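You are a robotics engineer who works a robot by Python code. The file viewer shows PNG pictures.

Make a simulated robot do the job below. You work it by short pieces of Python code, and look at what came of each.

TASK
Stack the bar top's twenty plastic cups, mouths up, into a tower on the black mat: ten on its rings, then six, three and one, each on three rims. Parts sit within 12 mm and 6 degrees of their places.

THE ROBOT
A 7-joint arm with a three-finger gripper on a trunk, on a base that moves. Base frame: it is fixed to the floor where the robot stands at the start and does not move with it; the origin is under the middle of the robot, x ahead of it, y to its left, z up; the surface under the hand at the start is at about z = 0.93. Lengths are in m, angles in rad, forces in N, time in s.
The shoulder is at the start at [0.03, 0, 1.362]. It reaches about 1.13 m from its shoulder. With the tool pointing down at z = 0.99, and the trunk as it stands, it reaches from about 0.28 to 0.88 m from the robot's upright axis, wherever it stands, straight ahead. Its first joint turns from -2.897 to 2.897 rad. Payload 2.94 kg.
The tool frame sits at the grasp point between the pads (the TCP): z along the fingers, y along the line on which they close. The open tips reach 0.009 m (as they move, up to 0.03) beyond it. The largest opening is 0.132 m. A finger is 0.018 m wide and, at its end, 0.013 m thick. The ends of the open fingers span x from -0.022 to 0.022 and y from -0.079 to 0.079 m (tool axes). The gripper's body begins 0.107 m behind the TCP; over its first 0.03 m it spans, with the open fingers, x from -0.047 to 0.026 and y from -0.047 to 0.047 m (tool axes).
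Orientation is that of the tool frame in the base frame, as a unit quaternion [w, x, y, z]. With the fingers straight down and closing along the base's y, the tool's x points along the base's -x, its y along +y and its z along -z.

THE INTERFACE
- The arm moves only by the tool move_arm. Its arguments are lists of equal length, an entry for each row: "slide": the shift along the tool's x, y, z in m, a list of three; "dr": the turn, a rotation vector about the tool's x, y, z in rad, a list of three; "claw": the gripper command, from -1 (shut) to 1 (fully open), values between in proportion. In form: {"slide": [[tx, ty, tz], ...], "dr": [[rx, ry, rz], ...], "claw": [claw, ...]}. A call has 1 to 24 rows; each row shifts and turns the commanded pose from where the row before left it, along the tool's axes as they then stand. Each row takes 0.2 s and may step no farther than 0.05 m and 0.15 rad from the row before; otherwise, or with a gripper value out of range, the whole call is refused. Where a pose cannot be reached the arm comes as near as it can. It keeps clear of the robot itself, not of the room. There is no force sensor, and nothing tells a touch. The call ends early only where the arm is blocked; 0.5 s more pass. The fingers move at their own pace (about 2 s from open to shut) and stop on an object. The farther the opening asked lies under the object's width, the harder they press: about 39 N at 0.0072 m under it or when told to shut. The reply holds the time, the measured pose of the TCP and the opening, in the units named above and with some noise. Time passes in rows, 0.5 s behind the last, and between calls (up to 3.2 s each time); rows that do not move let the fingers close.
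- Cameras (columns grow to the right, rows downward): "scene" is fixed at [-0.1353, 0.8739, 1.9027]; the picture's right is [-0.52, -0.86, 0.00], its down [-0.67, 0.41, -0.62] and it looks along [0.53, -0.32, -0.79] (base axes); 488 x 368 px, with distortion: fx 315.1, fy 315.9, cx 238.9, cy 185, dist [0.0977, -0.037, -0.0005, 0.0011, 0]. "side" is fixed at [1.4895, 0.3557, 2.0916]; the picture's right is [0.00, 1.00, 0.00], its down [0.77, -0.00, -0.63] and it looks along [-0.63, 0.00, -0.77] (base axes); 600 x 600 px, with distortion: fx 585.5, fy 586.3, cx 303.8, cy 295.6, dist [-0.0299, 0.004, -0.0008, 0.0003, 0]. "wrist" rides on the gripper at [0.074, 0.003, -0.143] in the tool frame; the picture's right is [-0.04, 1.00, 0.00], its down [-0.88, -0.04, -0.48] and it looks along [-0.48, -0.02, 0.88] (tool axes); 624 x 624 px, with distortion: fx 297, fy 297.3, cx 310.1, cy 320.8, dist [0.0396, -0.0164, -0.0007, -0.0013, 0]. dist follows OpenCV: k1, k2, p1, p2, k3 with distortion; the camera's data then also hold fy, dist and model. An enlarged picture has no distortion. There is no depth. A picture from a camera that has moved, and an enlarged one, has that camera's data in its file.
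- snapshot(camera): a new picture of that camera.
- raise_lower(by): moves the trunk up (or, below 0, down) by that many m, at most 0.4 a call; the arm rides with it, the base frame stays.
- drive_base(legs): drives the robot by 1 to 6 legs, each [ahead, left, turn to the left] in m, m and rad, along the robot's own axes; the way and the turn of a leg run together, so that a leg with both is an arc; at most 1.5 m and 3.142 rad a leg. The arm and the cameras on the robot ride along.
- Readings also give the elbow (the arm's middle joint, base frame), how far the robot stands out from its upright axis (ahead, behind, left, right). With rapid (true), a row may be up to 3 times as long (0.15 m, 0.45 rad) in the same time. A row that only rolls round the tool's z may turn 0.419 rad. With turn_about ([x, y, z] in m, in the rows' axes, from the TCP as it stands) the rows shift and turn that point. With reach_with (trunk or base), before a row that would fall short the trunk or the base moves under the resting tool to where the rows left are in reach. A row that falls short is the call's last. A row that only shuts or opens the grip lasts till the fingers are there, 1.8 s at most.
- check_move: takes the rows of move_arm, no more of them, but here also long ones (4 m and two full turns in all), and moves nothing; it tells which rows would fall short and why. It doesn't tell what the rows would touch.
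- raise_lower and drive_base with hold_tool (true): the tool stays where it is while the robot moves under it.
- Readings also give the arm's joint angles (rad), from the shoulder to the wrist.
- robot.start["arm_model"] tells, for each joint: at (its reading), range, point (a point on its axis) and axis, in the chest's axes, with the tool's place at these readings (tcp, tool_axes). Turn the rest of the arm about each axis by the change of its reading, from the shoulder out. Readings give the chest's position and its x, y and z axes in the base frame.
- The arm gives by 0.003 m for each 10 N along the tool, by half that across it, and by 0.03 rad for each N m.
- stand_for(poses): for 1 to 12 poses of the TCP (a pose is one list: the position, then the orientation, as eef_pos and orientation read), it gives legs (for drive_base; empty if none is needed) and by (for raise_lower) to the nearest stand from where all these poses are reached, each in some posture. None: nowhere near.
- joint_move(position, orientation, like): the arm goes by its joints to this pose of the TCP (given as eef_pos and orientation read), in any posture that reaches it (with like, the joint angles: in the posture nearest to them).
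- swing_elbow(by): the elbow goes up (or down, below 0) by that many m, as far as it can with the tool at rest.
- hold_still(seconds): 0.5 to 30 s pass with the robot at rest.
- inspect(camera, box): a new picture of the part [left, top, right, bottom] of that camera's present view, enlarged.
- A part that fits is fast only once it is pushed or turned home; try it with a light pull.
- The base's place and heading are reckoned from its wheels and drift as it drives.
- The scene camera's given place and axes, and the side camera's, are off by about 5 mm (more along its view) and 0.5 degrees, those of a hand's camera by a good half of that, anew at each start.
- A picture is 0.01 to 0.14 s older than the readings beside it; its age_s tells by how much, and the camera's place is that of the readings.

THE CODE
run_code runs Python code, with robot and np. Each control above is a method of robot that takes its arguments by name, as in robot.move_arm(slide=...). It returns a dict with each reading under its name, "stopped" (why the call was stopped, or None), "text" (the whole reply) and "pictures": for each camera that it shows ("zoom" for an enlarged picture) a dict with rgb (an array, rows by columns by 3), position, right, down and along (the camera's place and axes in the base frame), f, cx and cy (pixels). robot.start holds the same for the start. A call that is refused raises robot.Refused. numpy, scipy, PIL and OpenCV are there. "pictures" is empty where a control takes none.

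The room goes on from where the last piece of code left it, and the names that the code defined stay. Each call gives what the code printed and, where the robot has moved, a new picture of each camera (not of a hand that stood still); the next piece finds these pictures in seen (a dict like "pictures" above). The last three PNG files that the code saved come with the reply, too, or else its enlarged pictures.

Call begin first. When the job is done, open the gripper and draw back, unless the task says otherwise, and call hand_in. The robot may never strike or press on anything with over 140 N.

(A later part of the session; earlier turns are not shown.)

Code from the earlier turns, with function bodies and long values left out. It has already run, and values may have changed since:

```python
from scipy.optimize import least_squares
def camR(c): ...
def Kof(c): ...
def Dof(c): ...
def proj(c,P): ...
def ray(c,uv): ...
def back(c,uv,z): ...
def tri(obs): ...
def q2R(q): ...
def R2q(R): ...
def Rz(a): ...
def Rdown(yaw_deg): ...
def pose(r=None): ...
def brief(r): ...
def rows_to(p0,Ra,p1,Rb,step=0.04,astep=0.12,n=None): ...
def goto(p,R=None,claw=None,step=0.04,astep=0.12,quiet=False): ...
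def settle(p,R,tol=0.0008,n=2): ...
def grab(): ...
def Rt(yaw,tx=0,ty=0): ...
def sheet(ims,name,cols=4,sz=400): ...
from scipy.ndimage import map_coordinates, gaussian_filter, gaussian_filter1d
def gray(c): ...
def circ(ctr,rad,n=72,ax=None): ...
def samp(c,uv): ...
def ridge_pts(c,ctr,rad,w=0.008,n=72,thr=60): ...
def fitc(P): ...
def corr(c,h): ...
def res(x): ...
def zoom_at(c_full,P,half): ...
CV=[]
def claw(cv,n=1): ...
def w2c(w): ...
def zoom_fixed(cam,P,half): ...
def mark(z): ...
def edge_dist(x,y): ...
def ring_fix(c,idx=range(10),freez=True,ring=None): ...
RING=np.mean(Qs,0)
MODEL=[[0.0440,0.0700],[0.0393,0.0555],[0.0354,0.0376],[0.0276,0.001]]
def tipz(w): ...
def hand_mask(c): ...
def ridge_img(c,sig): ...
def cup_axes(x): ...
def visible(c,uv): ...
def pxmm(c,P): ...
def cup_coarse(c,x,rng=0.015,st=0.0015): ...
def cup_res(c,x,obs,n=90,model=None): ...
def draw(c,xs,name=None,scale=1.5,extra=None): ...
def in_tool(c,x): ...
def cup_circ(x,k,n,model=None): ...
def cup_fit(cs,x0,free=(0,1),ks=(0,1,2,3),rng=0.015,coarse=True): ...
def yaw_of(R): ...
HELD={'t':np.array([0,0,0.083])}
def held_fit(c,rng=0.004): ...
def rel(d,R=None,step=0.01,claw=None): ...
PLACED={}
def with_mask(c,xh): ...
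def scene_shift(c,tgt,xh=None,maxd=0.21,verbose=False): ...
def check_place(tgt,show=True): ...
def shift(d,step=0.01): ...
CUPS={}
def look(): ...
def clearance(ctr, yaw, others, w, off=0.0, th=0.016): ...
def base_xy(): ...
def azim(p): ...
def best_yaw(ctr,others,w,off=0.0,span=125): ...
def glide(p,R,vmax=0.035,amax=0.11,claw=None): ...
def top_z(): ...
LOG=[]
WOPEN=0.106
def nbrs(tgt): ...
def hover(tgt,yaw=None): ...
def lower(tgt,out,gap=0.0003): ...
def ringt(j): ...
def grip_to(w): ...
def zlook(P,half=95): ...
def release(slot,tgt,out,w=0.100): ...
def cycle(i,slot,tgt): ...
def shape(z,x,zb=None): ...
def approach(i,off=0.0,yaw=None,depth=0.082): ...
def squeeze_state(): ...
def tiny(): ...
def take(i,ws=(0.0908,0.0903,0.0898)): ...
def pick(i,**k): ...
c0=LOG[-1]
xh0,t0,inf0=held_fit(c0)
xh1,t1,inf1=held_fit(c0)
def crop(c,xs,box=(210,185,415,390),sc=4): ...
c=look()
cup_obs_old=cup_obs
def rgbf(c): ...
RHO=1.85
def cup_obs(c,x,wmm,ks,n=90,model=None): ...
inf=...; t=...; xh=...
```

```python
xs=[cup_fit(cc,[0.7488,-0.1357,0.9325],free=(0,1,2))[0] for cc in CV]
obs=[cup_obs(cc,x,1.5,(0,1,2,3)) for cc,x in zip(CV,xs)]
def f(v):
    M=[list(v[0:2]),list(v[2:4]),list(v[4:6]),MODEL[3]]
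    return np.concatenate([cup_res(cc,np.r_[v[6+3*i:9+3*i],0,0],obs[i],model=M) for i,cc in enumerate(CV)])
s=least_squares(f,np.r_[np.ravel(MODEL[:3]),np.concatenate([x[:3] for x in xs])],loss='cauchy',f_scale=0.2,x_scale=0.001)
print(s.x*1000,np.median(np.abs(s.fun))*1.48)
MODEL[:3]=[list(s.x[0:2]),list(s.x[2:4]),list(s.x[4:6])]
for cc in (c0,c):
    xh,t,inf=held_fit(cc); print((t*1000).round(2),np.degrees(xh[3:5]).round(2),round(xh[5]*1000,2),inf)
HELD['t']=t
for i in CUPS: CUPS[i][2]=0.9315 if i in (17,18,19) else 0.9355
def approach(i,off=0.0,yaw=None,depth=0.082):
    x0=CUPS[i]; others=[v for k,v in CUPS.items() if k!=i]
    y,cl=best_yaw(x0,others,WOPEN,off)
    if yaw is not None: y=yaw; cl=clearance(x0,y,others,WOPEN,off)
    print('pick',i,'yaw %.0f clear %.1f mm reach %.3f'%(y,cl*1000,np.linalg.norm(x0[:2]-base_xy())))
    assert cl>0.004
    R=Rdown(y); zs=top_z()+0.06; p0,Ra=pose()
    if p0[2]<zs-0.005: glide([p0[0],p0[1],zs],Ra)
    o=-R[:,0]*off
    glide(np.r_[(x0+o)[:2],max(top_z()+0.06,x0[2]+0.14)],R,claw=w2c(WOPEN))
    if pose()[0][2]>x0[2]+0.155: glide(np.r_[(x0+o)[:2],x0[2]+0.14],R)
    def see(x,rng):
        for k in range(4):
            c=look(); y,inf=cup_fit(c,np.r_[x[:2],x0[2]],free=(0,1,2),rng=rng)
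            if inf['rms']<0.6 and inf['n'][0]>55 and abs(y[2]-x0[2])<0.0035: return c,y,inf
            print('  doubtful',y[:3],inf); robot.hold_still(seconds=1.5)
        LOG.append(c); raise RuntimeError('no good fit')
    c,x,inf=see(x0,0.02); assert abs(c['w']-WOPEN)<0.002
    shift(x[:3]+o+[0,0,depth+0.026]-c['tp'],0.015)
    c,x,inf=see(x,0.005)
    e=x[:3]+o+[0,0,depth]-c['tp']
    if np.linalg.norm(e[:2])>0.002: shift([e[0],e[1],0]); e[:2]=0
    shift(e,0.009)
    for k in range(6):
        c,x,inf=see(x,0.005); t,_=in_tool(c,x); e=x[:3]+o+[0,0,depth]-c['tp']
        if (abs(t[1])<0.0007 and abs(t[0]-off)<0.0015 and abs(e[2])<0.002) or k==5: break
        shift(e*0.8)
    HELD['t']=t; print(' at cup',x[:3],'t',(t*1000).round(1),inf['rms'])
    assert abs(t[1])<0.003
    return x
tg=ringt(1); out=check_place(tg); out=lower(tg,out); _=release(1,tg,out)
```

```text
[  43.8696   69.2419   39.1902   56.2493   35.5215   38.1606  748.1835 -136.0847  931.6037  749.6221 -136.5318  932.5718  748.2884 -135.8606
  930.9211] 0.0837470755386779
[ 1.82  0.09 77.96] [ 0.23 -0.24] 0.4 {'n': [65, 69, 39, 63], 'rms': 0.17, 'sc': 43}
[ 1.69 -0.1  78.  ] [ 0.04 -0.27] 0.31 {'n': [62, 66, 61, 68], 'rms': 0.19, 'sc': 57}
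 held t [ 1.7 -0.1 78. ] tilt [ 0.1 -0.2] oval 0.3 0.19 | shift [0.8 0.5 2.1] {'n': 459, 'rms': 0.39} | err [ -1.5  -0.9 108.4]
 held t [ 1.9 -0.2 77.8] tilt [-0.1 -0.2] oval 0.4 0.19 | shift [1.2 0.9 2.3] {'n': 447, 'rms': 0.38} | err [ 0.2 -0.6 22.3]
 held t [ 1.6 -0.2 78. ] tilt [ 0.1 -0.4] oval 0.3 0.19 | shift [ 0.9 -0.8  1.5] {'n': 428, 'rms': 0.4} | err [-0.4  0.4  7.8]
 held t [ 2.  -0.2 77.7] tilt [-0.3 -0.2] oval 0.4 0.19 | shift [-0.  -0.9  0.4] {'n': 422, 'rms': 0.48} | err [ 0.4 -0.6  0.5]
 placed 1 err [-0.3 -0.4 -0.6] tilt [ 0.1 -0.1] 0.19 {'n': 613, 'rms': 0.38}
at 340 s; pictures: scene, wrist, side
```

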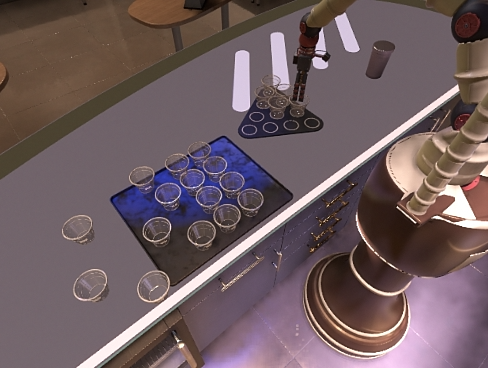

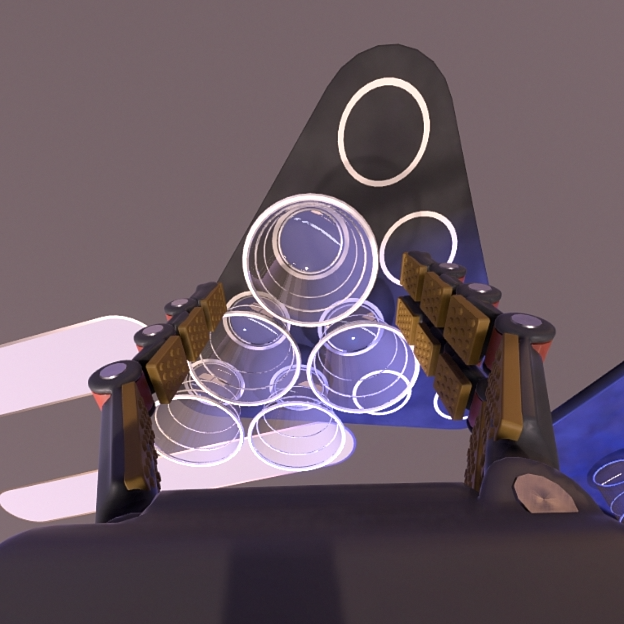

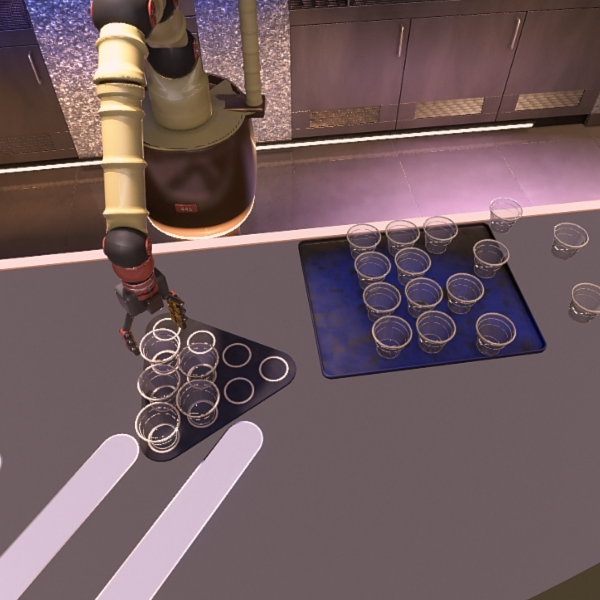

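```python
_=cycle(14,8,ringt(8))
_=cycle(10,7,ringt(7))
```

```text
pick 14 yaw -43 clear 11.7 mm reach 0.837
 at cup [0.7113 0.5606 0.9348] t [-0.5  0.2 82.1] 0.18
 grip 0.0908 reads 0.0912 t [-0.4  0.7 82. ] -> [-0.4  0.6 82. ]
 lifted t [-0.4  0.6 82.1] tilt [0.  0.1] oval 0.1 0.17
place yaw -77 clear 21.3 mm reach 0.783
 held t [-0.8  0.5 82.5] tilt [ 0.4 -0.4] oval 0.1 0.2 | shift [ 0.5 -0.3  2.1] {'n': 634, 'rms': 0.38} | err [  1.3   0.2 101.7]
 held t [-0.9  0.6 82.4] tilt [ 0.4 -0.4] oval 0.1 0.18 | shift [0.4 0.4 2.2] {'n': 486, 'rms': 0.43} | err [-0.4 -0.2 21.8]
 held t [-0.9  0.7 82.5] tilt [ 0.2 -0.5] oval 0.1 0.17 | shift [ 0.8 -0.8  1.5] {'n': 462, 'rms': 0.45} | err [-0.1  0.   9. ]
 held t [-0.4  0.6 82.2] tilt [ 0.6 -0.3] oval 0.2 0.2 | shift [ 1.4 -2.1  2.1] {'n': 432, 'rms': 0.51} | err [-0.1  0.3  0.3]
 placed 8 err [ 0.6 -0.6 -0.2] tilt [-0.1  0. ] 0.18 {'n': 702, 'rms': 0.4}
pick 10 yaw -42 clear 12.3 mm reach 0.751
 at cup [0.6085 0.5469 0.9356] t [-0.5 -0.3 81.6] 0.19
 grip 0.0908 reads 0.0916 t [ 0.6  0.1 81.2] -> [ 0.5  0.1 81.4]
 lifted t [ 0.7  0.1 81.1] tilt [0.2 0.4] oval 0.2 0.16
place yaw -17 clear 20.4 mm reach 0.688
 held t [ 0.6 -0.1 81.1] tilt [0.5 0.5] oval 0.2 0.2 | shift [ 0.1 -0.3  1.3] {'n': 552, 'rms': 0.54} | err [  2.5   0.4 105.4]
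 held t [ 0.6  0.  81.1] tilt [0.5 0.5] oval 0.3 0.19 | shift [ 0.8 -0.8  1.3] {'n': 539, 'rms': 0.51} | err [ 0.5  0.2 21.3]
 held t [ 0.3  0.1 81.4] tilt [0.6 0.3] oval 0.2 0.21 | shift [0.1 0.9 0.9] {'n': 517, 'rms': 0.41} | err [0.4 0.  7.8]
 held t [ 0.5 -0.3 81.1] tilt [0.1 0.5] oval 0.2 0.21 | shift [0.5 0.7 1.1] {'n': 488, 'rms': 0.42} | err [-0.1 -0.   0.1]
 placed 7 err [-0.2  0.2 -0.5] tilt [-0.1 -0. ] 0.18 {'n': 708, 'rms': 0.41}
at 403 s; pictures: scene, wrist, side
```

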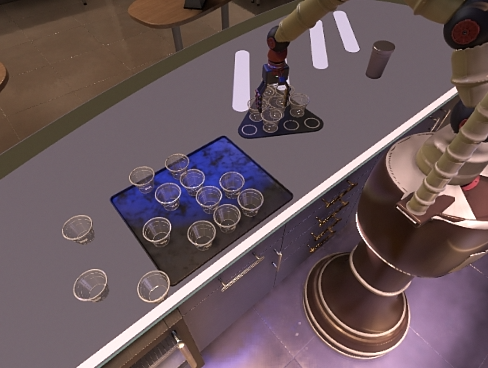

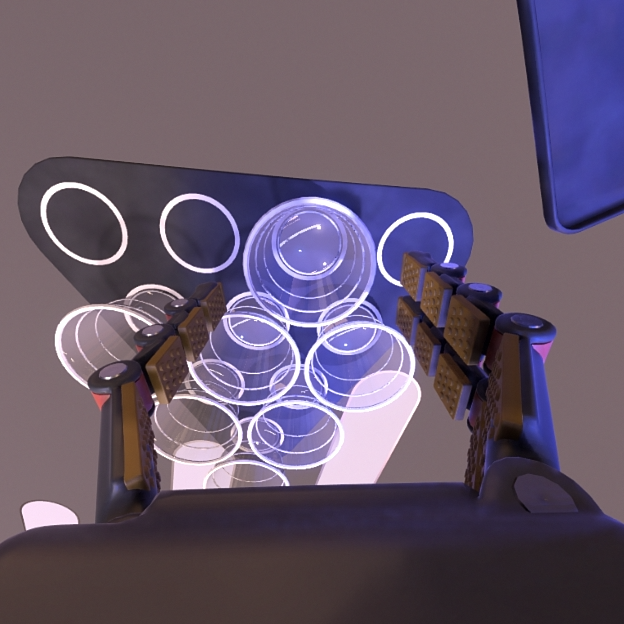

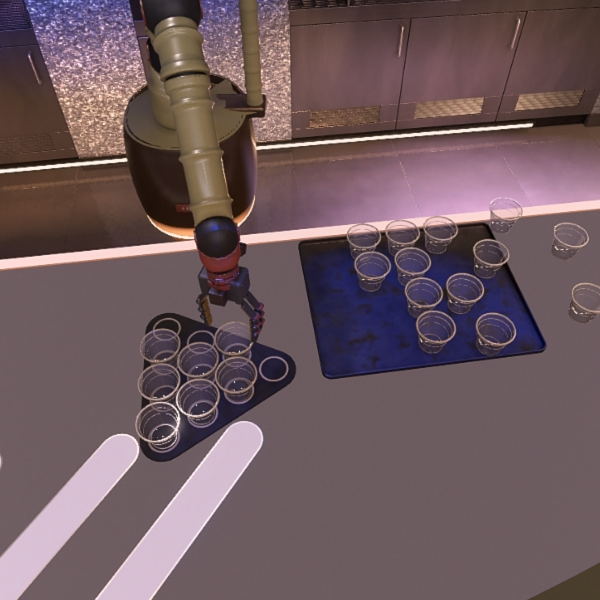

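```python
tg=ringt(4)
for off in [0,-0.008,-0.011,-0.013,-0.015,-0.017]:
    for w,th in [(0.091,0.014),(0.096,0.014),(0.096,0.016)]:
        ys=np.arange(-30,40,0.5); cl=[clearance(tg,y,nbrs(tg),w,off,th) for y in ys]; k=np.argmax(cl); print(off,w,th,ys[k],round(cl[k]*1000,1),end=' | ')
    print()
for i in CUPS: print(i,np.round(best_yaw(CUPS[i],[v for k,v in CUPS.items() if k!=i],WOPEN,-0.014),4),np.linalg.norm(CUPS[i][:2]-base_xy()).round(3))
```

```text
0 0.091 0.014 14.5 -6.1 | 0 0.096 0.014 14.0 -7.6 | 0 0.096 0.016 13.5 -8.6 | 
-0.008 0.091 0.014 13.5 0.5 | -0.008 0.096 0.014 13.0 -0.8 | -0.008 0.096 0.016 13.0 -1.7 | 
-0.011 0.091 0.014 13.5 2.9 | -0.011 0.096 0.014 13.0 1.9 | -0.011 0.096 0.016 12.5 0.9 | 
-0.013 0.091 0.014 13.0 4.7 | -0.013 0.096 0.014 13.0 3.6 | -0.013 0.096 0.016 12.5 2.8 | 
-0.015 0.091 0.014 13.0 6.6 | -0.015 0.096 0.014 12.5 5.3 | -0.015 0.096 0.016 12.5 4.7 | 
-0.017 0.091 0.014 13.0 8.3 | -0.017 0.096 0.014 12.5 7.2 | -0.017 0.096 0.016 12.5 6.6 | 
4 [64.3425  0.0192] 0.675
5 [68.0188  0.0221] 0.762
6 [144.8138   0.0226] 0.67
7 [-24.0604   0.0177] 0.742
8 [63.7944  0.0279] 0.899
11 [154.5621   0.0182] 0.817
12 [69.5505  0.0226] 0.889
15 [23.0953  0.0222] 0.896
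16 [50.3908  0.0343] 1.003
17 [74.9515  0.0591] 0.909
18 [71.9215  0.0919] 1.082
19 [61.8335  0.0834] 1.148
3 [55.4362  0.0244] 0.593
at 403 s; pictures: none, as the robot has not moved
```

```python
approach(6,off=-0.014,depth=0.083); take(6)
c=look(); xh,t,inf=held_fit(c); print(t*1000,np.degrees(xh[3:5]),xh[5]*1000,inf)
```

```text
pick 6 yaw 145 clear 22.6 mm reach 0.670
 at cup [0.5053 0.5328 0.9348] t [-14.2  -0.2  82.8] 0.2
 grip 0.0908 reads 0.091 t [-13.3  -0.3  83.2] -> [-12.8  -0.4  82.7]
 lifted t [-13.   -0.4  82.8] tilt [-0.1 -0.3] oval 0.3 0.24
[-12.8585  -0.4218  82.7634] [-0.182  -0.3792] 0.33477224896390473 {'n': [76, 47, 39, 58], 'rms': 0.23, 'sc': 33}
at 422 s; pictures: scene, wrist, side
```

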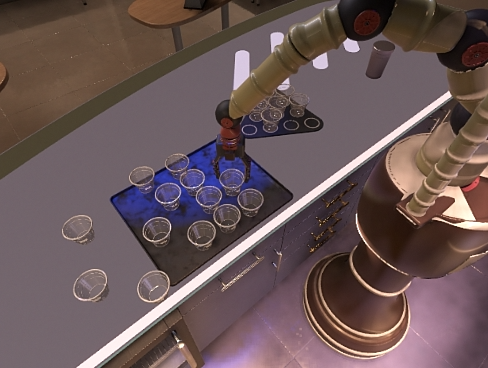

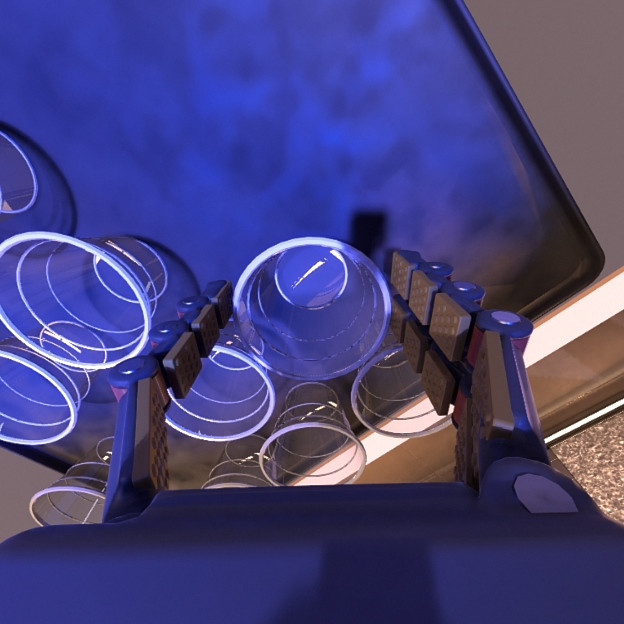

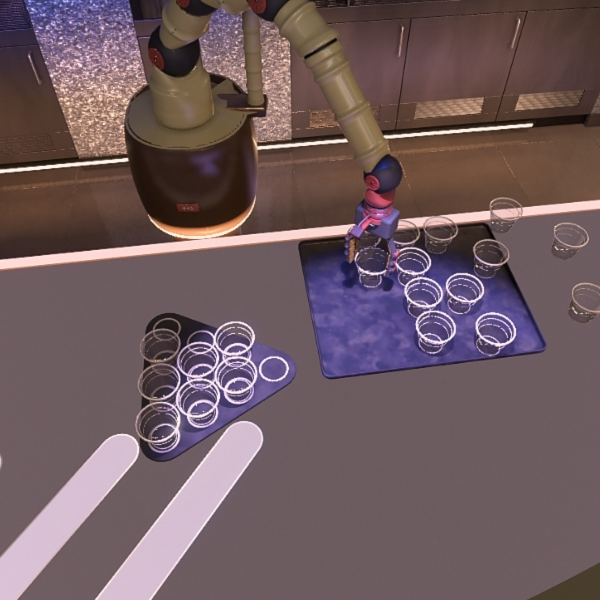

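```python
def hover(tgt,yaw=None,w=0.100):
    off=HELD['t'][0]; y,cl=best_yaw(tgt,nbrs(tgt),w,off)
    if yaw is not None: y=yaw; cl=clearance(tgt,y,nbrs(tgt),w,off)
    print('place yaw %.0f clear %.1f mm reach %.3f'%(y,cl*1000,np.linalg.norm(tgt[:2]-base_xy())))
    assert cl>0.002
    R=Rdown(y); zs=max(top_z(),tgt[2])+0.085+0.03; p0,Ra=pose()
    glide([p0[0],p0[1],zs],Ra,vmax=0.025)
    p=tgt-R@HELD['t']; glide([p[0],p[1],zs],R,vmax=0.03)
    out=check_place(tgt); assert abs(out[2][2]-HELD['t'][2])<0.003 and out[3]['rms']<0.7; return out
u=RING[4]-RING[5]; u/=np.linalg.norm(u); tg=ringt(4)+0.001*u
out=hover(tg,yaw=12.7,w=0.096); err=out[-1]
shift([-err[0],-err[1],0]); out=check_place(tg); err=out[-1]
shift(-err+[0,0,0.03],0.015); out=check_place(tg); err=out[-1]
shift(-err+[0,0,0.016],0.007); out=check_place(tg); err=out[-1]
c=out[0]; d=out[4]; nb=[cup_fit(with_mask(c,out[1]),PLACED[k]+d,free=(0,1),rng=0.004) for k in (1,5,7)]
print([(x[:2]-PLACED[k][:2]-d[:2],i) for (x,i),k in zip(nb,(1,5,7))])
yw=np.degrees(yaw_of(c['tR'])); print('yaw',yw,'clear now',[round(clearance(c['tp'],yw,[x],0.096,0,0.015)*1000,1) for x,i in nb])
z=dict(robot.inspect(camera='wrist',box=[160,200,480,520])['pictures']['zoom'])
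```

```text
place yaw 13 clear 3.8 mm reach 0.633
 held t [-13.   -0.4  82.8] tilt [-0.2  0. ] oval 0.4 0.2 | shift [-0.1 -1.3  3.2] {'n': 511, 'rms': 0.37} | err [  1.6   0.4 102.5]
 held t [-13.   -0.4  82.7] tilt [-0.2  0.1] oval 0.4 0.23 | shift [ 0.5 -2.1  2.2] {'n': 519, 'rms': 0.38} | err [ -0.    0.1 102.5]
 held t [-13.   -0.3  83. ] tilt [-0.   0.4] oval 0.3 0.19 | shift [ 0.4 -0.2  1.2] {'n': 464, 'rms': 0.4} | err [-0.4 -0.4 30.7]
 held t [-9.6 -0.9 80.6] tilt [-1.3  2.5] oval 1.1 0.46 | shift [0.5 0.8 2.1] {'n': 390, 'rms': 0.33} | err [-2.7 -1.2 17.8]
[(array([-0.0001, -0.0003]), {'n': [41, 22, 15, 5], 'rms': 0.25, 'sc': 59}), (array([ 0.    , -0.0001]), {'n': [63, 45, 39, 0], 'rms': 0.19, 'sc': 60}), (array([-0.0001, -0.0001]), {'n': [26, 20, 15, 7], 'rms': 0.16, 'sc': 60})]
yaw 12.710359094149608 clear now [np.float64(4.1), np.float64(58.1), np.float64(3.7)]
at 434 s; pictures: scene, wrist, side, 641_zoom.png
```

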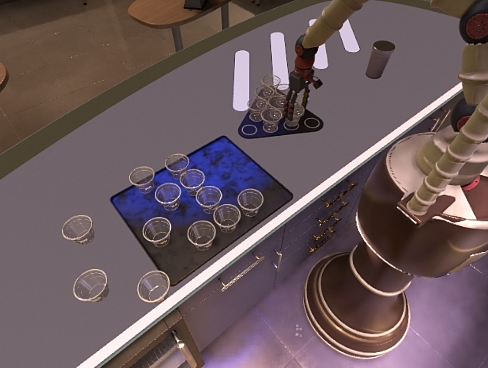

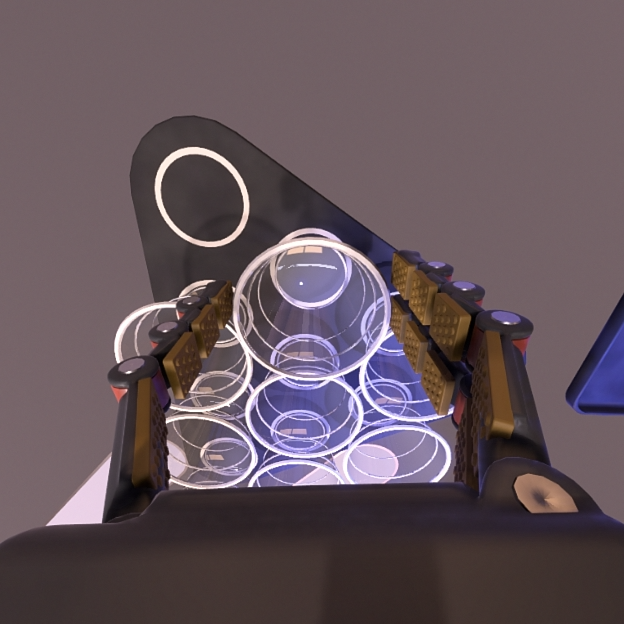

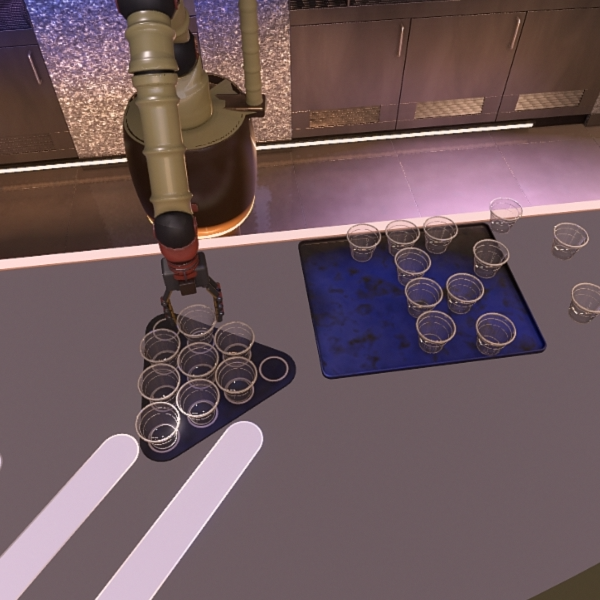

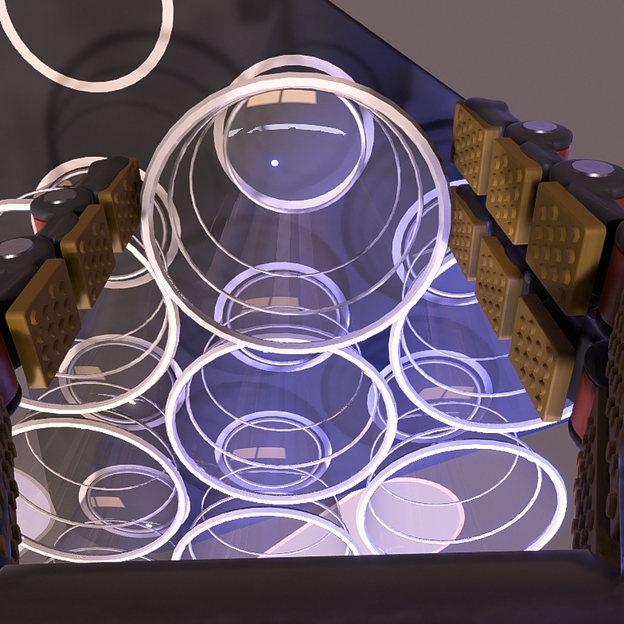

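```python
def check_place(tgt,show=True):
    c=look(); p,R=c['tp'],c['tR']; x0=np.r_[p+R@HELD['t'],0,0,0.0003,yaw_of(R)]
    # the rim and the ribs alone say whether the cup has moved in the pads
    xh,inf=cup_fit(c,x0,free=(0,1,2),ks=(0,1,2),coarse=False); t,_=in_tool(c,xh)
    if np.linalg.norm(t-HELD['t'])<0.0015: xh=x0
    d,i2=scene_shift(c,tgt,xh); err=xh[:3]-(tgt+d)
    if show: print(' held dt',((t-HELD['t'])*1000).round(1),inf['rms'],'| shift',(d*1000).round(1),i2,'| err',(err*1000).round(1))
    return c,xh,t,inf,d,i2,err
HELD['t']=np.array([-0.013,-0.0004,0.0828])
out=check_place(tg); err=out[-1]
assert np.linalg.norm(err[:2])<0.0015
shift([-0.7*err[0],-0.7*err[1],0.007-err[2]],0.003); out=check_place(tg); err=out[-1]
assert np.linalg.norm(err[:2])<0.0015
shift([-0.5*err[0],-0.5*err[1],0.0003-err[2]],0.002); out=check_place(tg); err=out[-1]
c=out[0]; d=out[4]; nb=[cup_fit(with_mask(c,out[1]),PLACED[k]+d,free=(0,1),rng=0.004) for k in (1,5,7)]
print([(x[:2]-PLACED[k][:2]-d[:2],i) for (x,i),k in zip(nb,(1,5,7))])
yw=np.degrees(yaw_of(c['tR'])); print('yaw',yw,'clear now',[round(clearance(c['tp'],yw,[x],0.096,0,0.015)*1000,1) for x,i in nb])
```

```text
held dt [-0.4  0.2  0.3] 0.19 | shift [0.5 0.8 2. ] {'n': 390, 'rms': 0.33} | err [ 0.4  0.  15.5]
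 held dt [-0.3  0.1  0.2] 0.19 | shift [-0.7  0.2  2.7] {'n': 365, 'rms': 0.38} | err [-0.1 -0.3  7.5]
 held dt [-0.2  0.2  0.2] 0.18 | shift [1.  0.5 2.5] {'n': 361, 'rms': 0.34} | err [ 0.2 -0.2  0.3]
[(array([-0.0003, -0.0002]), {'n': [46, 21, 11, 5], 'rms': 0.22, 'sc': 60}), (array([ 0.    , -0.0001]), {'n': [56, 39, 51, 15], 'rms': 0.19, 'sc': 60}), (array([0.0002, 0.    ]), {'n': [37, 18, 18, 6], 'rms': 0.17, 'sc': 60})]
yaw 12.661661427982468 clear now [np.float64(4.3), np.float64(58.2), np.float64(4.3)]
at 437 s; pictures: scene, wrist, side
```

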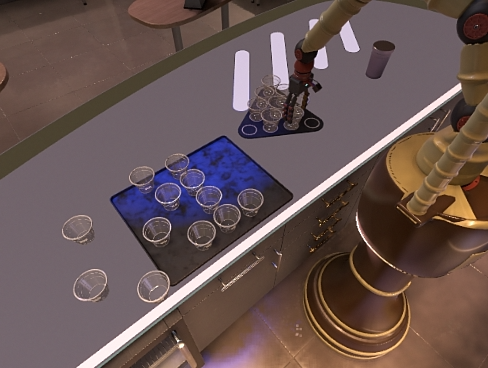

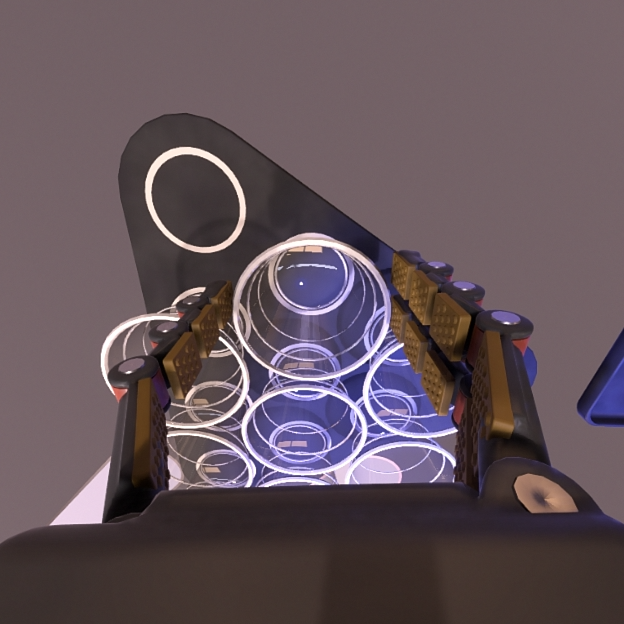

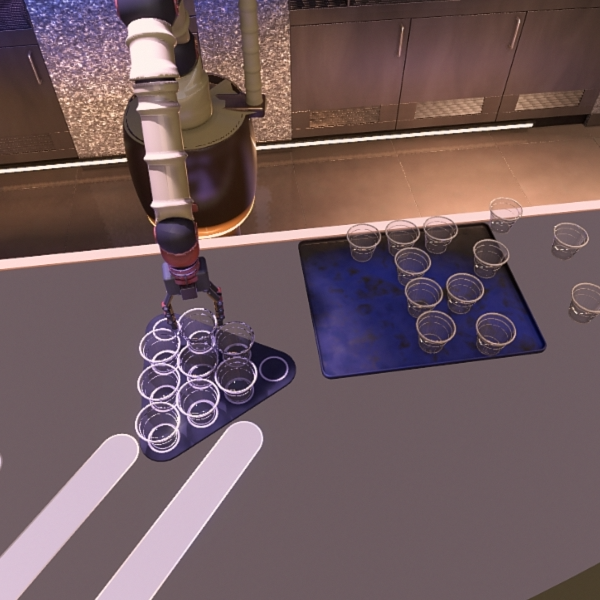

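```python
_=release(4,tg,out,w=0.096)
_=cycle(11,0,ringt(0))
_=cycle(7,9,ringt(9))
```

```text
placed 4 err [-0.2 -0.8 -0.4] tilt [-0.1  0.1] 0.18 {'n': 615, 'rms': 0.37}
pick 11 yaw 148 clear 11.7 mm reach 0.817
 at cup [0.5949 0.6487 0.9352] t [-0.2 -0.1 82.2] 0.18
 grip 0.0908 reads 0.0913 t [-0.7 -0.2 81.7] -> [-0.7 -0.2 81.8]
 lifted t [-0.5 -0.2 81.6] tilt [-0.1 -0.1] oval 0.1 0.17
place yaw 45 clear 20.8 mm reach 0.590
 held dt [-0.2  0.1 -0.1] 0.18 | shift [ 1.7 -1.4  1.4] {'n': 422, 'rms': 0.21} | err [  0.8  -0.8 101. ]
 held dt [-0.2  0.2 -0.1] 0.18 | shift [ 0.1 -1.4  2.3] {'n': 276, 'rms': 0.38} | err [ 0.6  0.8 22. ]
 held dt [-0.2  0.2 -0.1] 0.16 | shift [ 0.1 -3.3  1.8] {'n': 237, 'rms': 0.4} | err [0.5 0.2 7.5]
 held dt [-0.2  0.2 -0.1] 0.19 | shift [ 1.  -1.1  1. ] {'n': 223, 'rms': 0.43} | err [0.1 0.4 1.3]
 held dt [-0.3  0.2  0. ] 0.19 | shift [-0.6 -1.1  1.3] {'n': 229, 'rms': 0.47} | err [ 0.1  0.3 -0.3]
 placed 0 err [-0.4  0.8 -0.4] tilt [-0.  -0.1] 0.17 {'n': 482, 'rms': 0.36}
pick 7 yaw 38 clear 22.5 mm reach 0.742
 at cup [0.4915 0.6353 0.9347] t [ 0.2 -0.1 82.7] 0.18
 grip 0.0908 reads 0.0913 t [-0.6 -0.  82.3] -> [-0.5 -0.1 82.1]
 lifted t [-0.4  0.  81.9] tilt [-0.2  0.1] oval 0.1 0.18
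place yaw 89 clear 21.4 mm reach 0.750
 held dt [ 0.7  0.1 -0.4] 0.17 | shift [-1.   0.7  0.7] {'n': 501, 'rms': 0.22} | err [  1.1  -2.6 106.1]
 held dt [ 0.5  0.2 -0.3] 0.18 | shift [0.7 0.9 0.8] {'n': 343, 'rms': 0.18} | err [ 1.7  1.  22.7]
 held dt [ 0.6  0.1 -0.3] 0.17 | shift [0.5 0.  0.5] {'n': 339, 'rms': 0.18} | err [0.2 0.9 7.9]
 held dt [0.3 0.2 0.1] 0.18 | shift [-0.9  1.1  0.8] {'n': 327, 'rms': 0.18} | err [-0.1  0.2  0.2]
 placed 9 err [-0.3 -0.7 -0. ] tilt [-0.2  0. ] 0.17 {'n': 388, 'rms': 0.18}
at 513 s; pictures: scene, wrist, side
```

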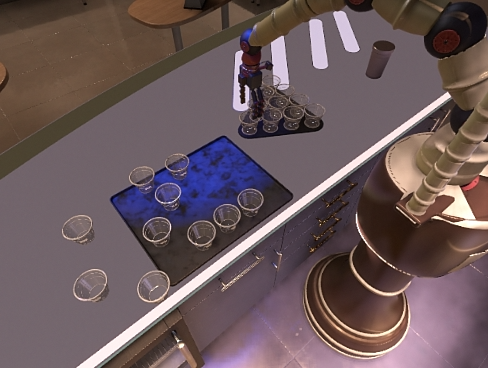

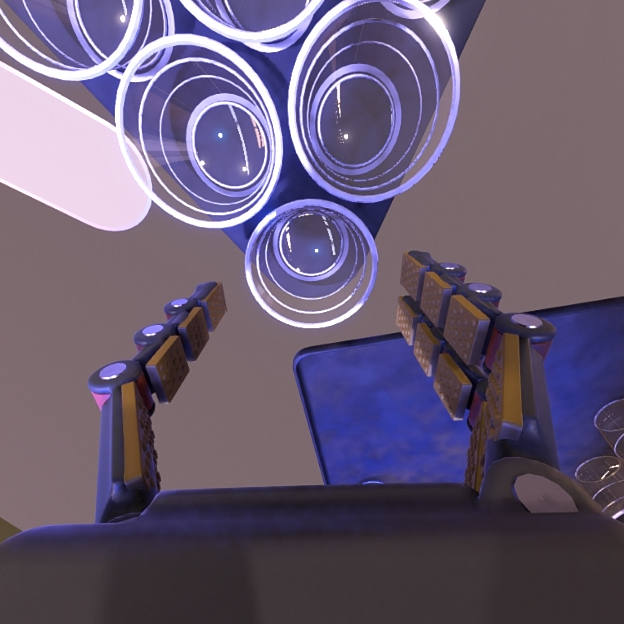

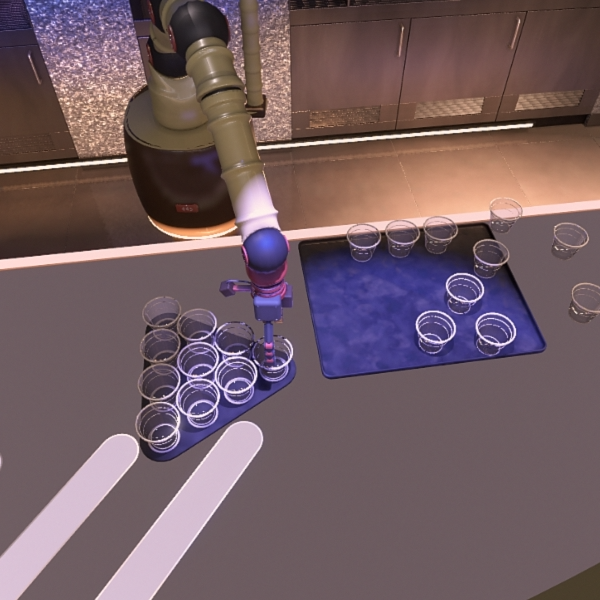

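```python
def survey(keys,poses,free=(0,1,2)):
    E={k:[] for k in keys}; cs=[]
    for p,R in poses:
        glide(p,R,claw=1.0); c=look(); cs.append(c); ref=np.mean([PLACED[k] for k in keys],0)
        fits={}
        for k in keys:
            x0=np.r_[PLACED[k],0,0]
            if visible(c,proj(c,cup_circ(x0,0,36))).mean()<0.7: continue
            x,inf=cup_fit(c,x0,free=free,ks=(0,1,2),rng=0.006)
            if inf['rms']<0.5: fits[k]=x
        d=np.median([fits[k][:3]-PLACED[k] for k in fits],0); print('view shift',(d*1000).round(1),len(fits))
        for k in fits: E[k].append(fits[k]-np.r_[d,0,0])
    for k in keys: print(k,len(E[k]),((np.mean(E[k],0)[:3]-PLACED[k])*1000).round(1),(np.std(E[k],0)[:3]*1000).round(1),np.degrees(np.mean(E[k],0)[3:5]).round(1))
    return {k:np.mean(E[k],0) for k in keys if E[k]},cs
p0,Ra=pose(); glide([p0[0],p0[1],1.17],Ra)
M1,cs=survey(range(10),[([0.83,0.12,1.2],Rdown(0)),([0.79,0.17,1.2],Rdown(70)),([0.79,0.07,1.2],Rdown(-60))])
for k in range(10): PLACED[k][:2]=M1[k][:2]; print(k,((PLACED[k]-ringt(k))*1000).round(1))
HC=0.0711
TRI2={'C':(2,3,6),'B':(1,2,5),'E':(5,6,8),'D':(4,5,7),'A':(0,1,4),'F':(7,8,9)}
TRI3={'H':('B','C','E'),'G':('A','B','D'),'I':('D','E','F')}
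def above(keys): return np.mean([PLACED[k] for k in keys],0)+[0,0,HC]
_=draw(cs[0],[PLACED[k] for k in range(10)],'a.png')
```

```text
view shift [ 0.8 -0.4  2.2] 9
view shift [-0.5  0.3  1.6] 9
view shift [ 1.1 -1.5  0.9] 8
0 1 [-0.4 -0.3 -0.1] [0. 0. 0.] [0. 0.]
1 3 [ 0.  -0.2  0.2] [0.1 0.1 0.2] [0. 0.]
2 3 [-0.1 -0.1 -0.6] [0.1 0.1 0.1] [0. 0.]
3 2 [-0.3 -0.   0.2] [0.2 0.1 0.5] [0. 0.]
4 3 [ 0.1 -0.1  0.3] [0.1 0.1 0.4] [0. 0.]
5 3 [ 0.1  0.1 -0.1] [0.  0.1 0.1] [0. 0.]
6 3 [ 0.2 -0.3  0. ] [0.1 0.1 0.3] [0. 0.]
7 3 [-0.1  0.1  0.2] [0.1 0.1 0.2] [0. 0.]
8 3 [ 0.   0.1 -0. ] [0.1 0.1 0. ] [0. 0.]
9 2 [-0.1  0.2  0.2] [0.1 0.  0.1] [0. 0.]
0 [-0.8  0.4  0. ]
1 [-0.2 -0.7  0. ]
2 [-1.2 -0.4  0. ]
3 [-1.8 -0.   0. ]
4 [-1.1 -1.   0. ]
5 [-0.5  0.7  0. ]
6 [-0.6 -0.5  0. ]
7 [-0.3  0.3  0. ]
8 [ 0.6 -0.6  0. ]
9 [-0.5 -0.4  0. ]
at 528 s; pictures: scene, wrist, side, a.png
```

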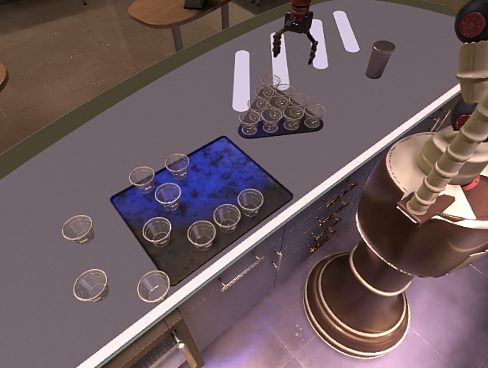

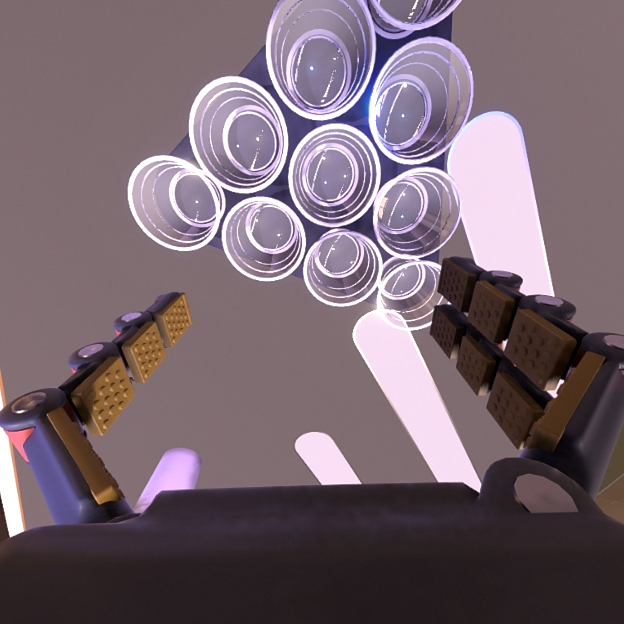

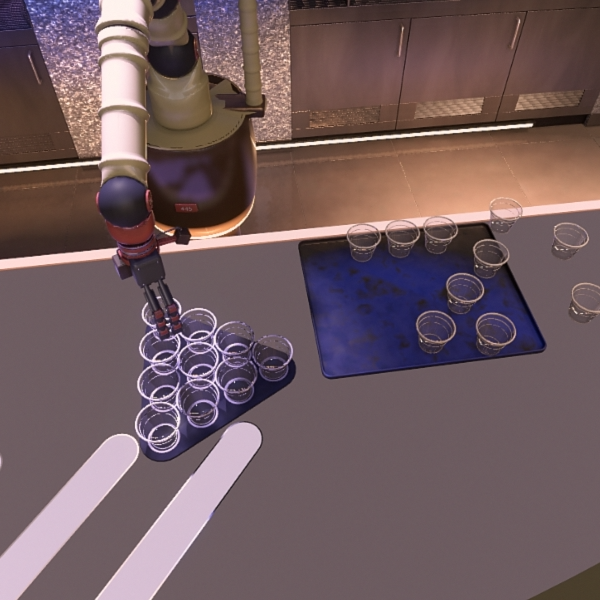

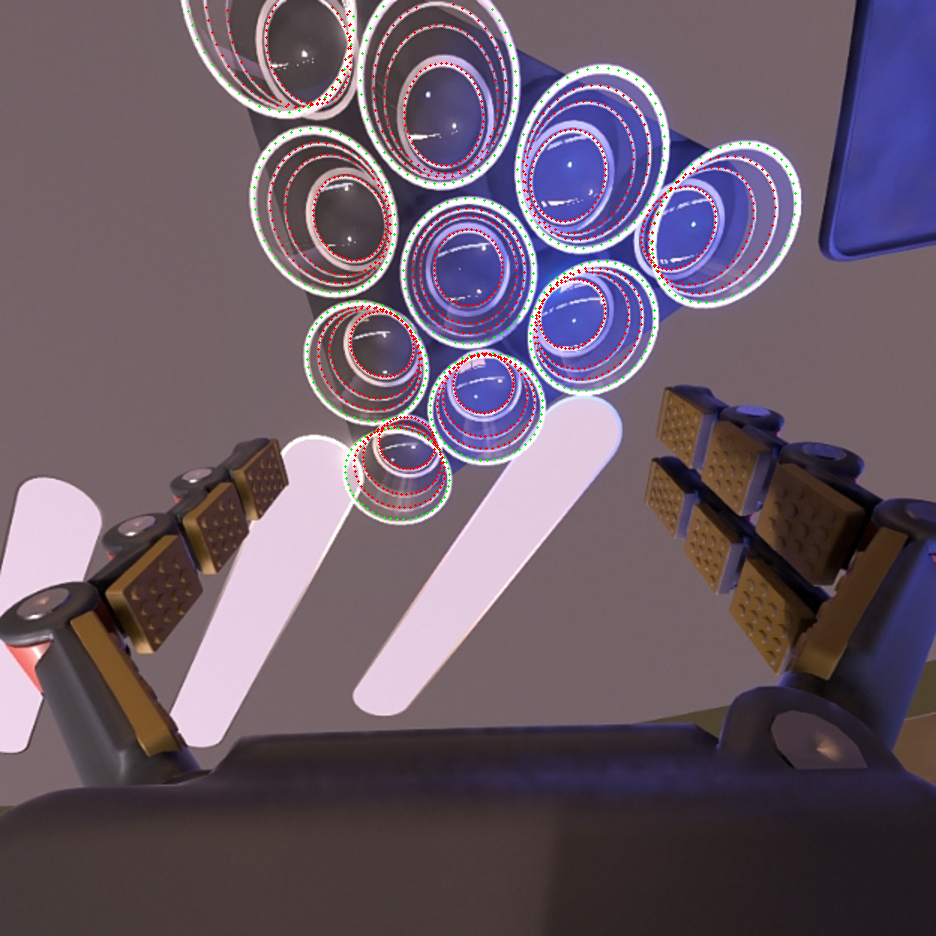

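```python
pick(5)
tg=above(TRI2['C']); out=hover(tg); out=lower(tg,out,gap=0.0012)
z=zoom_fixed('scene',tg+[0,0,0.0],40); z=zoom_fixed('side',tg+[0,0,0.0],50)
```

```text
pick 5 yaw 66 clear 34.2 mm reach 0.762
 at cup [0.3739 0.7244 0.9357] t [-0.1  0.5 81.5] 0.18
 grip 0.0908 reads 0.0914 t [ 0.7 -0.2 81.7] -> [ 0.7 -0.2 81.7]
 lifted t [ 0.7 -0.2 81.7] tilt [ 0.1 -0.4] oval 0.2 0.17
place yaw 4 clear 1000.0 mm reach 0.825
 held dt [-0.2  0.2  0.1] 0.21 | shift [1.1 0.9 1. ] {'n': 631, 'rms': 0.19} | err [ 2.3  1.  35.4]
 held dt [-0.2  0.3  0.3] 0.2 | shift [0.5 0.7 1.2] {'n': 591, 'rms': 0.19} | err [0.4 0.2 9.1]
 held dt [-0.2  0.2  0.1] 0.22 | shift [1.  0.6 1.5] {'n': 579, 'rms': 0.19} | err [-0.1 -0.2  0.8]
at 558 s; pictures: scene, wrist, side, 792_zoom.png, 793_zoom.png
```

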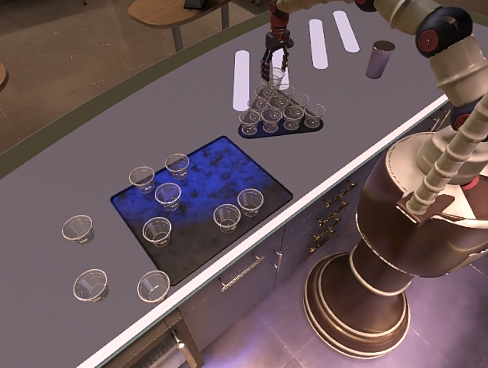

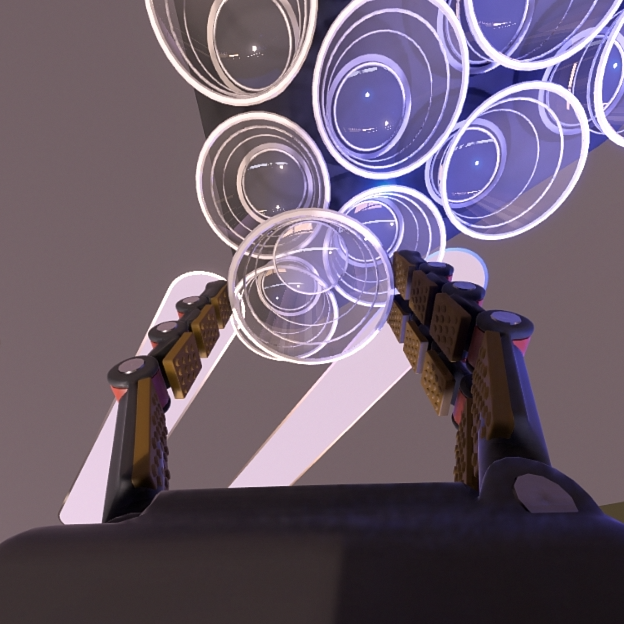

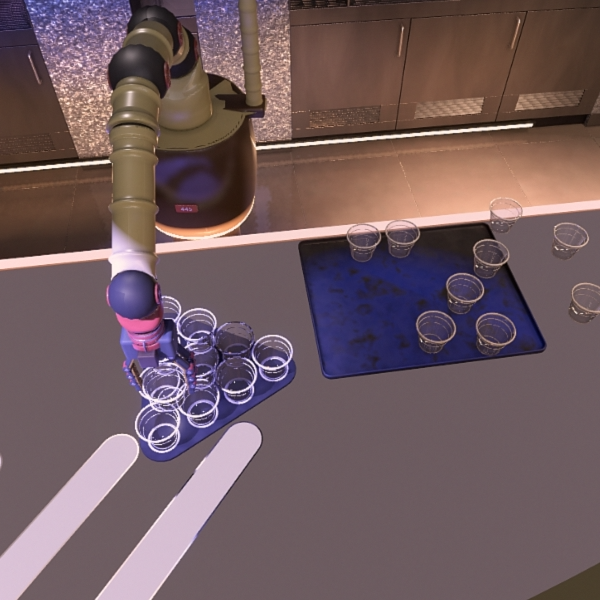

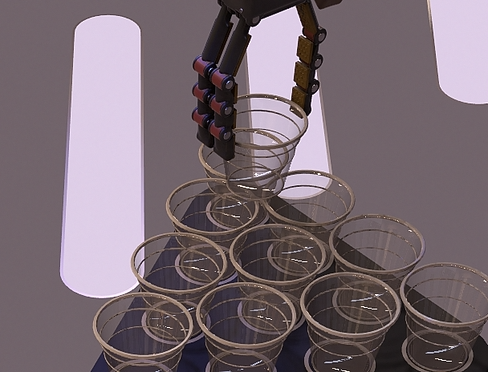

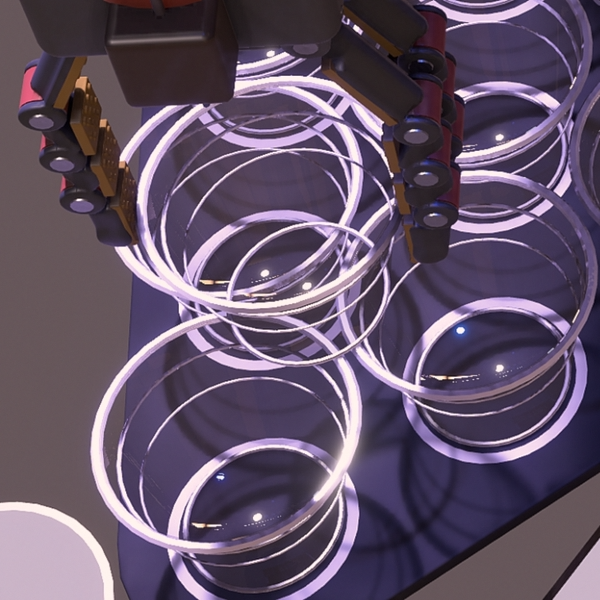

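```python
grip_to(0.100)
c=look(); x,inf=cup_fit(c,np.r_[c['tp']+c['tR']@HELD['t'],0,0],free=(0,1,2),ks=(0,1,2),coarse=False); t,_=in_tool(c,x); print('settle',(t-out[2])*1000,inf)
_=release('C',tg,out)
```

```text
settle [ 0.2007 -0.1541 -0.0761] {'n': [79, 61, 55], 'rms': 0.19, 'sc': None}
 placed C err [-0.6 -0.4  0.5] tilt [0.  0.2] 0.2 {'n': 687, 'rms': 0.2}
at 564 s; pictures: scene, wrist, side
```

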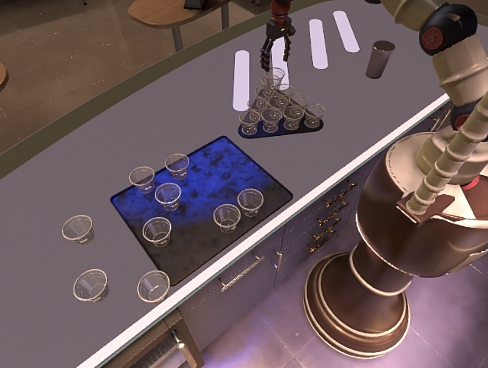

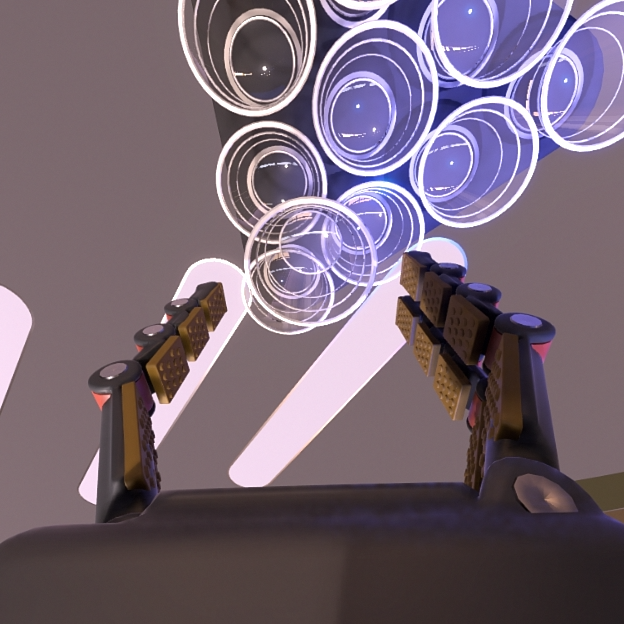

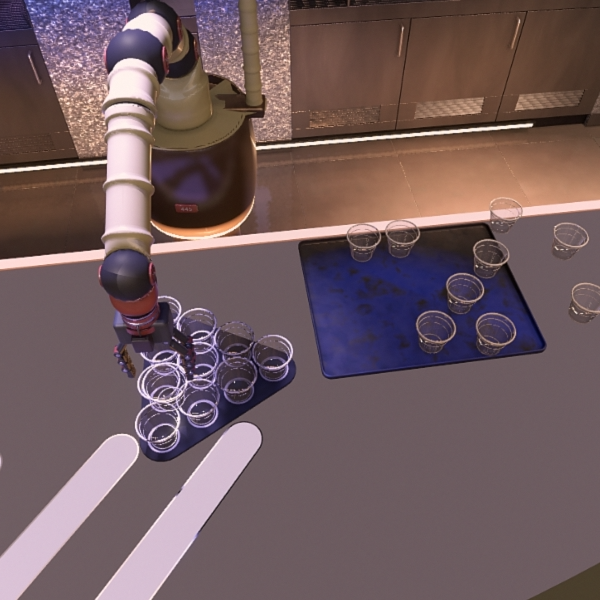

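```python
HC=0.0719; PLACED['C'][2]=above(TRI2['C'])[2]
def cycle(i,slot,tgt,gap=0.0006):
    pick(i); out=hover(tgt); out=lower(tgt,out,gap=gap); return release(slot,tgt,out)
_=cycle(4,'B',above(TRI2['B']))
```

```text
pick 4 yaw 61 clear 30.1 mm reach 0.675
 at cup [0.3876 0.6206 0.9346] t [-0.4 -0.  81.6] 0.18
 grip 0.0908 reads 0.0913 t [ 0.3  0.1 81.5] -> [ 0.3  0.1 81.6]
 lifted t [ 0.3  0.1 81.6] tilt [-0.2 -0.1] oval 0.2 0.17
place yaw 3 clear 38.7 mm reach 0.730
 held dt [-0.3  0.4  0.3] 0.22 | shift [ 2.4 -0.2  1.2] {'n': 735, 'rms': 0.22} | err [ -2.8  -4.  108. ]
 held dt [-0.   0.4 -0.1] 0.23 | shift [0.7 0.7 1.1] {'n': 868, 'rms': 0.24} | err [-0.4  0.7 22.4]
 held dt [-0.1  0.4 -0.1] 0.34 | shift [0.8 0.5 2.7] {'n': 873, 'rms': 0.22} | err [-0.6 -0.6  7.5]
 held dt [-0.1  0.4  0.1] 0.22 | shift [0.7 0.1 1.5] {'n': 866, 'rms': 0.24} | err [0.6 0.  0.6]
 placed B err [-0.  -0.3 -0.4] tilt [-0.1  0.1] 0.18 {'n': 995, 'rms': 0.22}
at 603 s; pictures: scene, wrist, side
```

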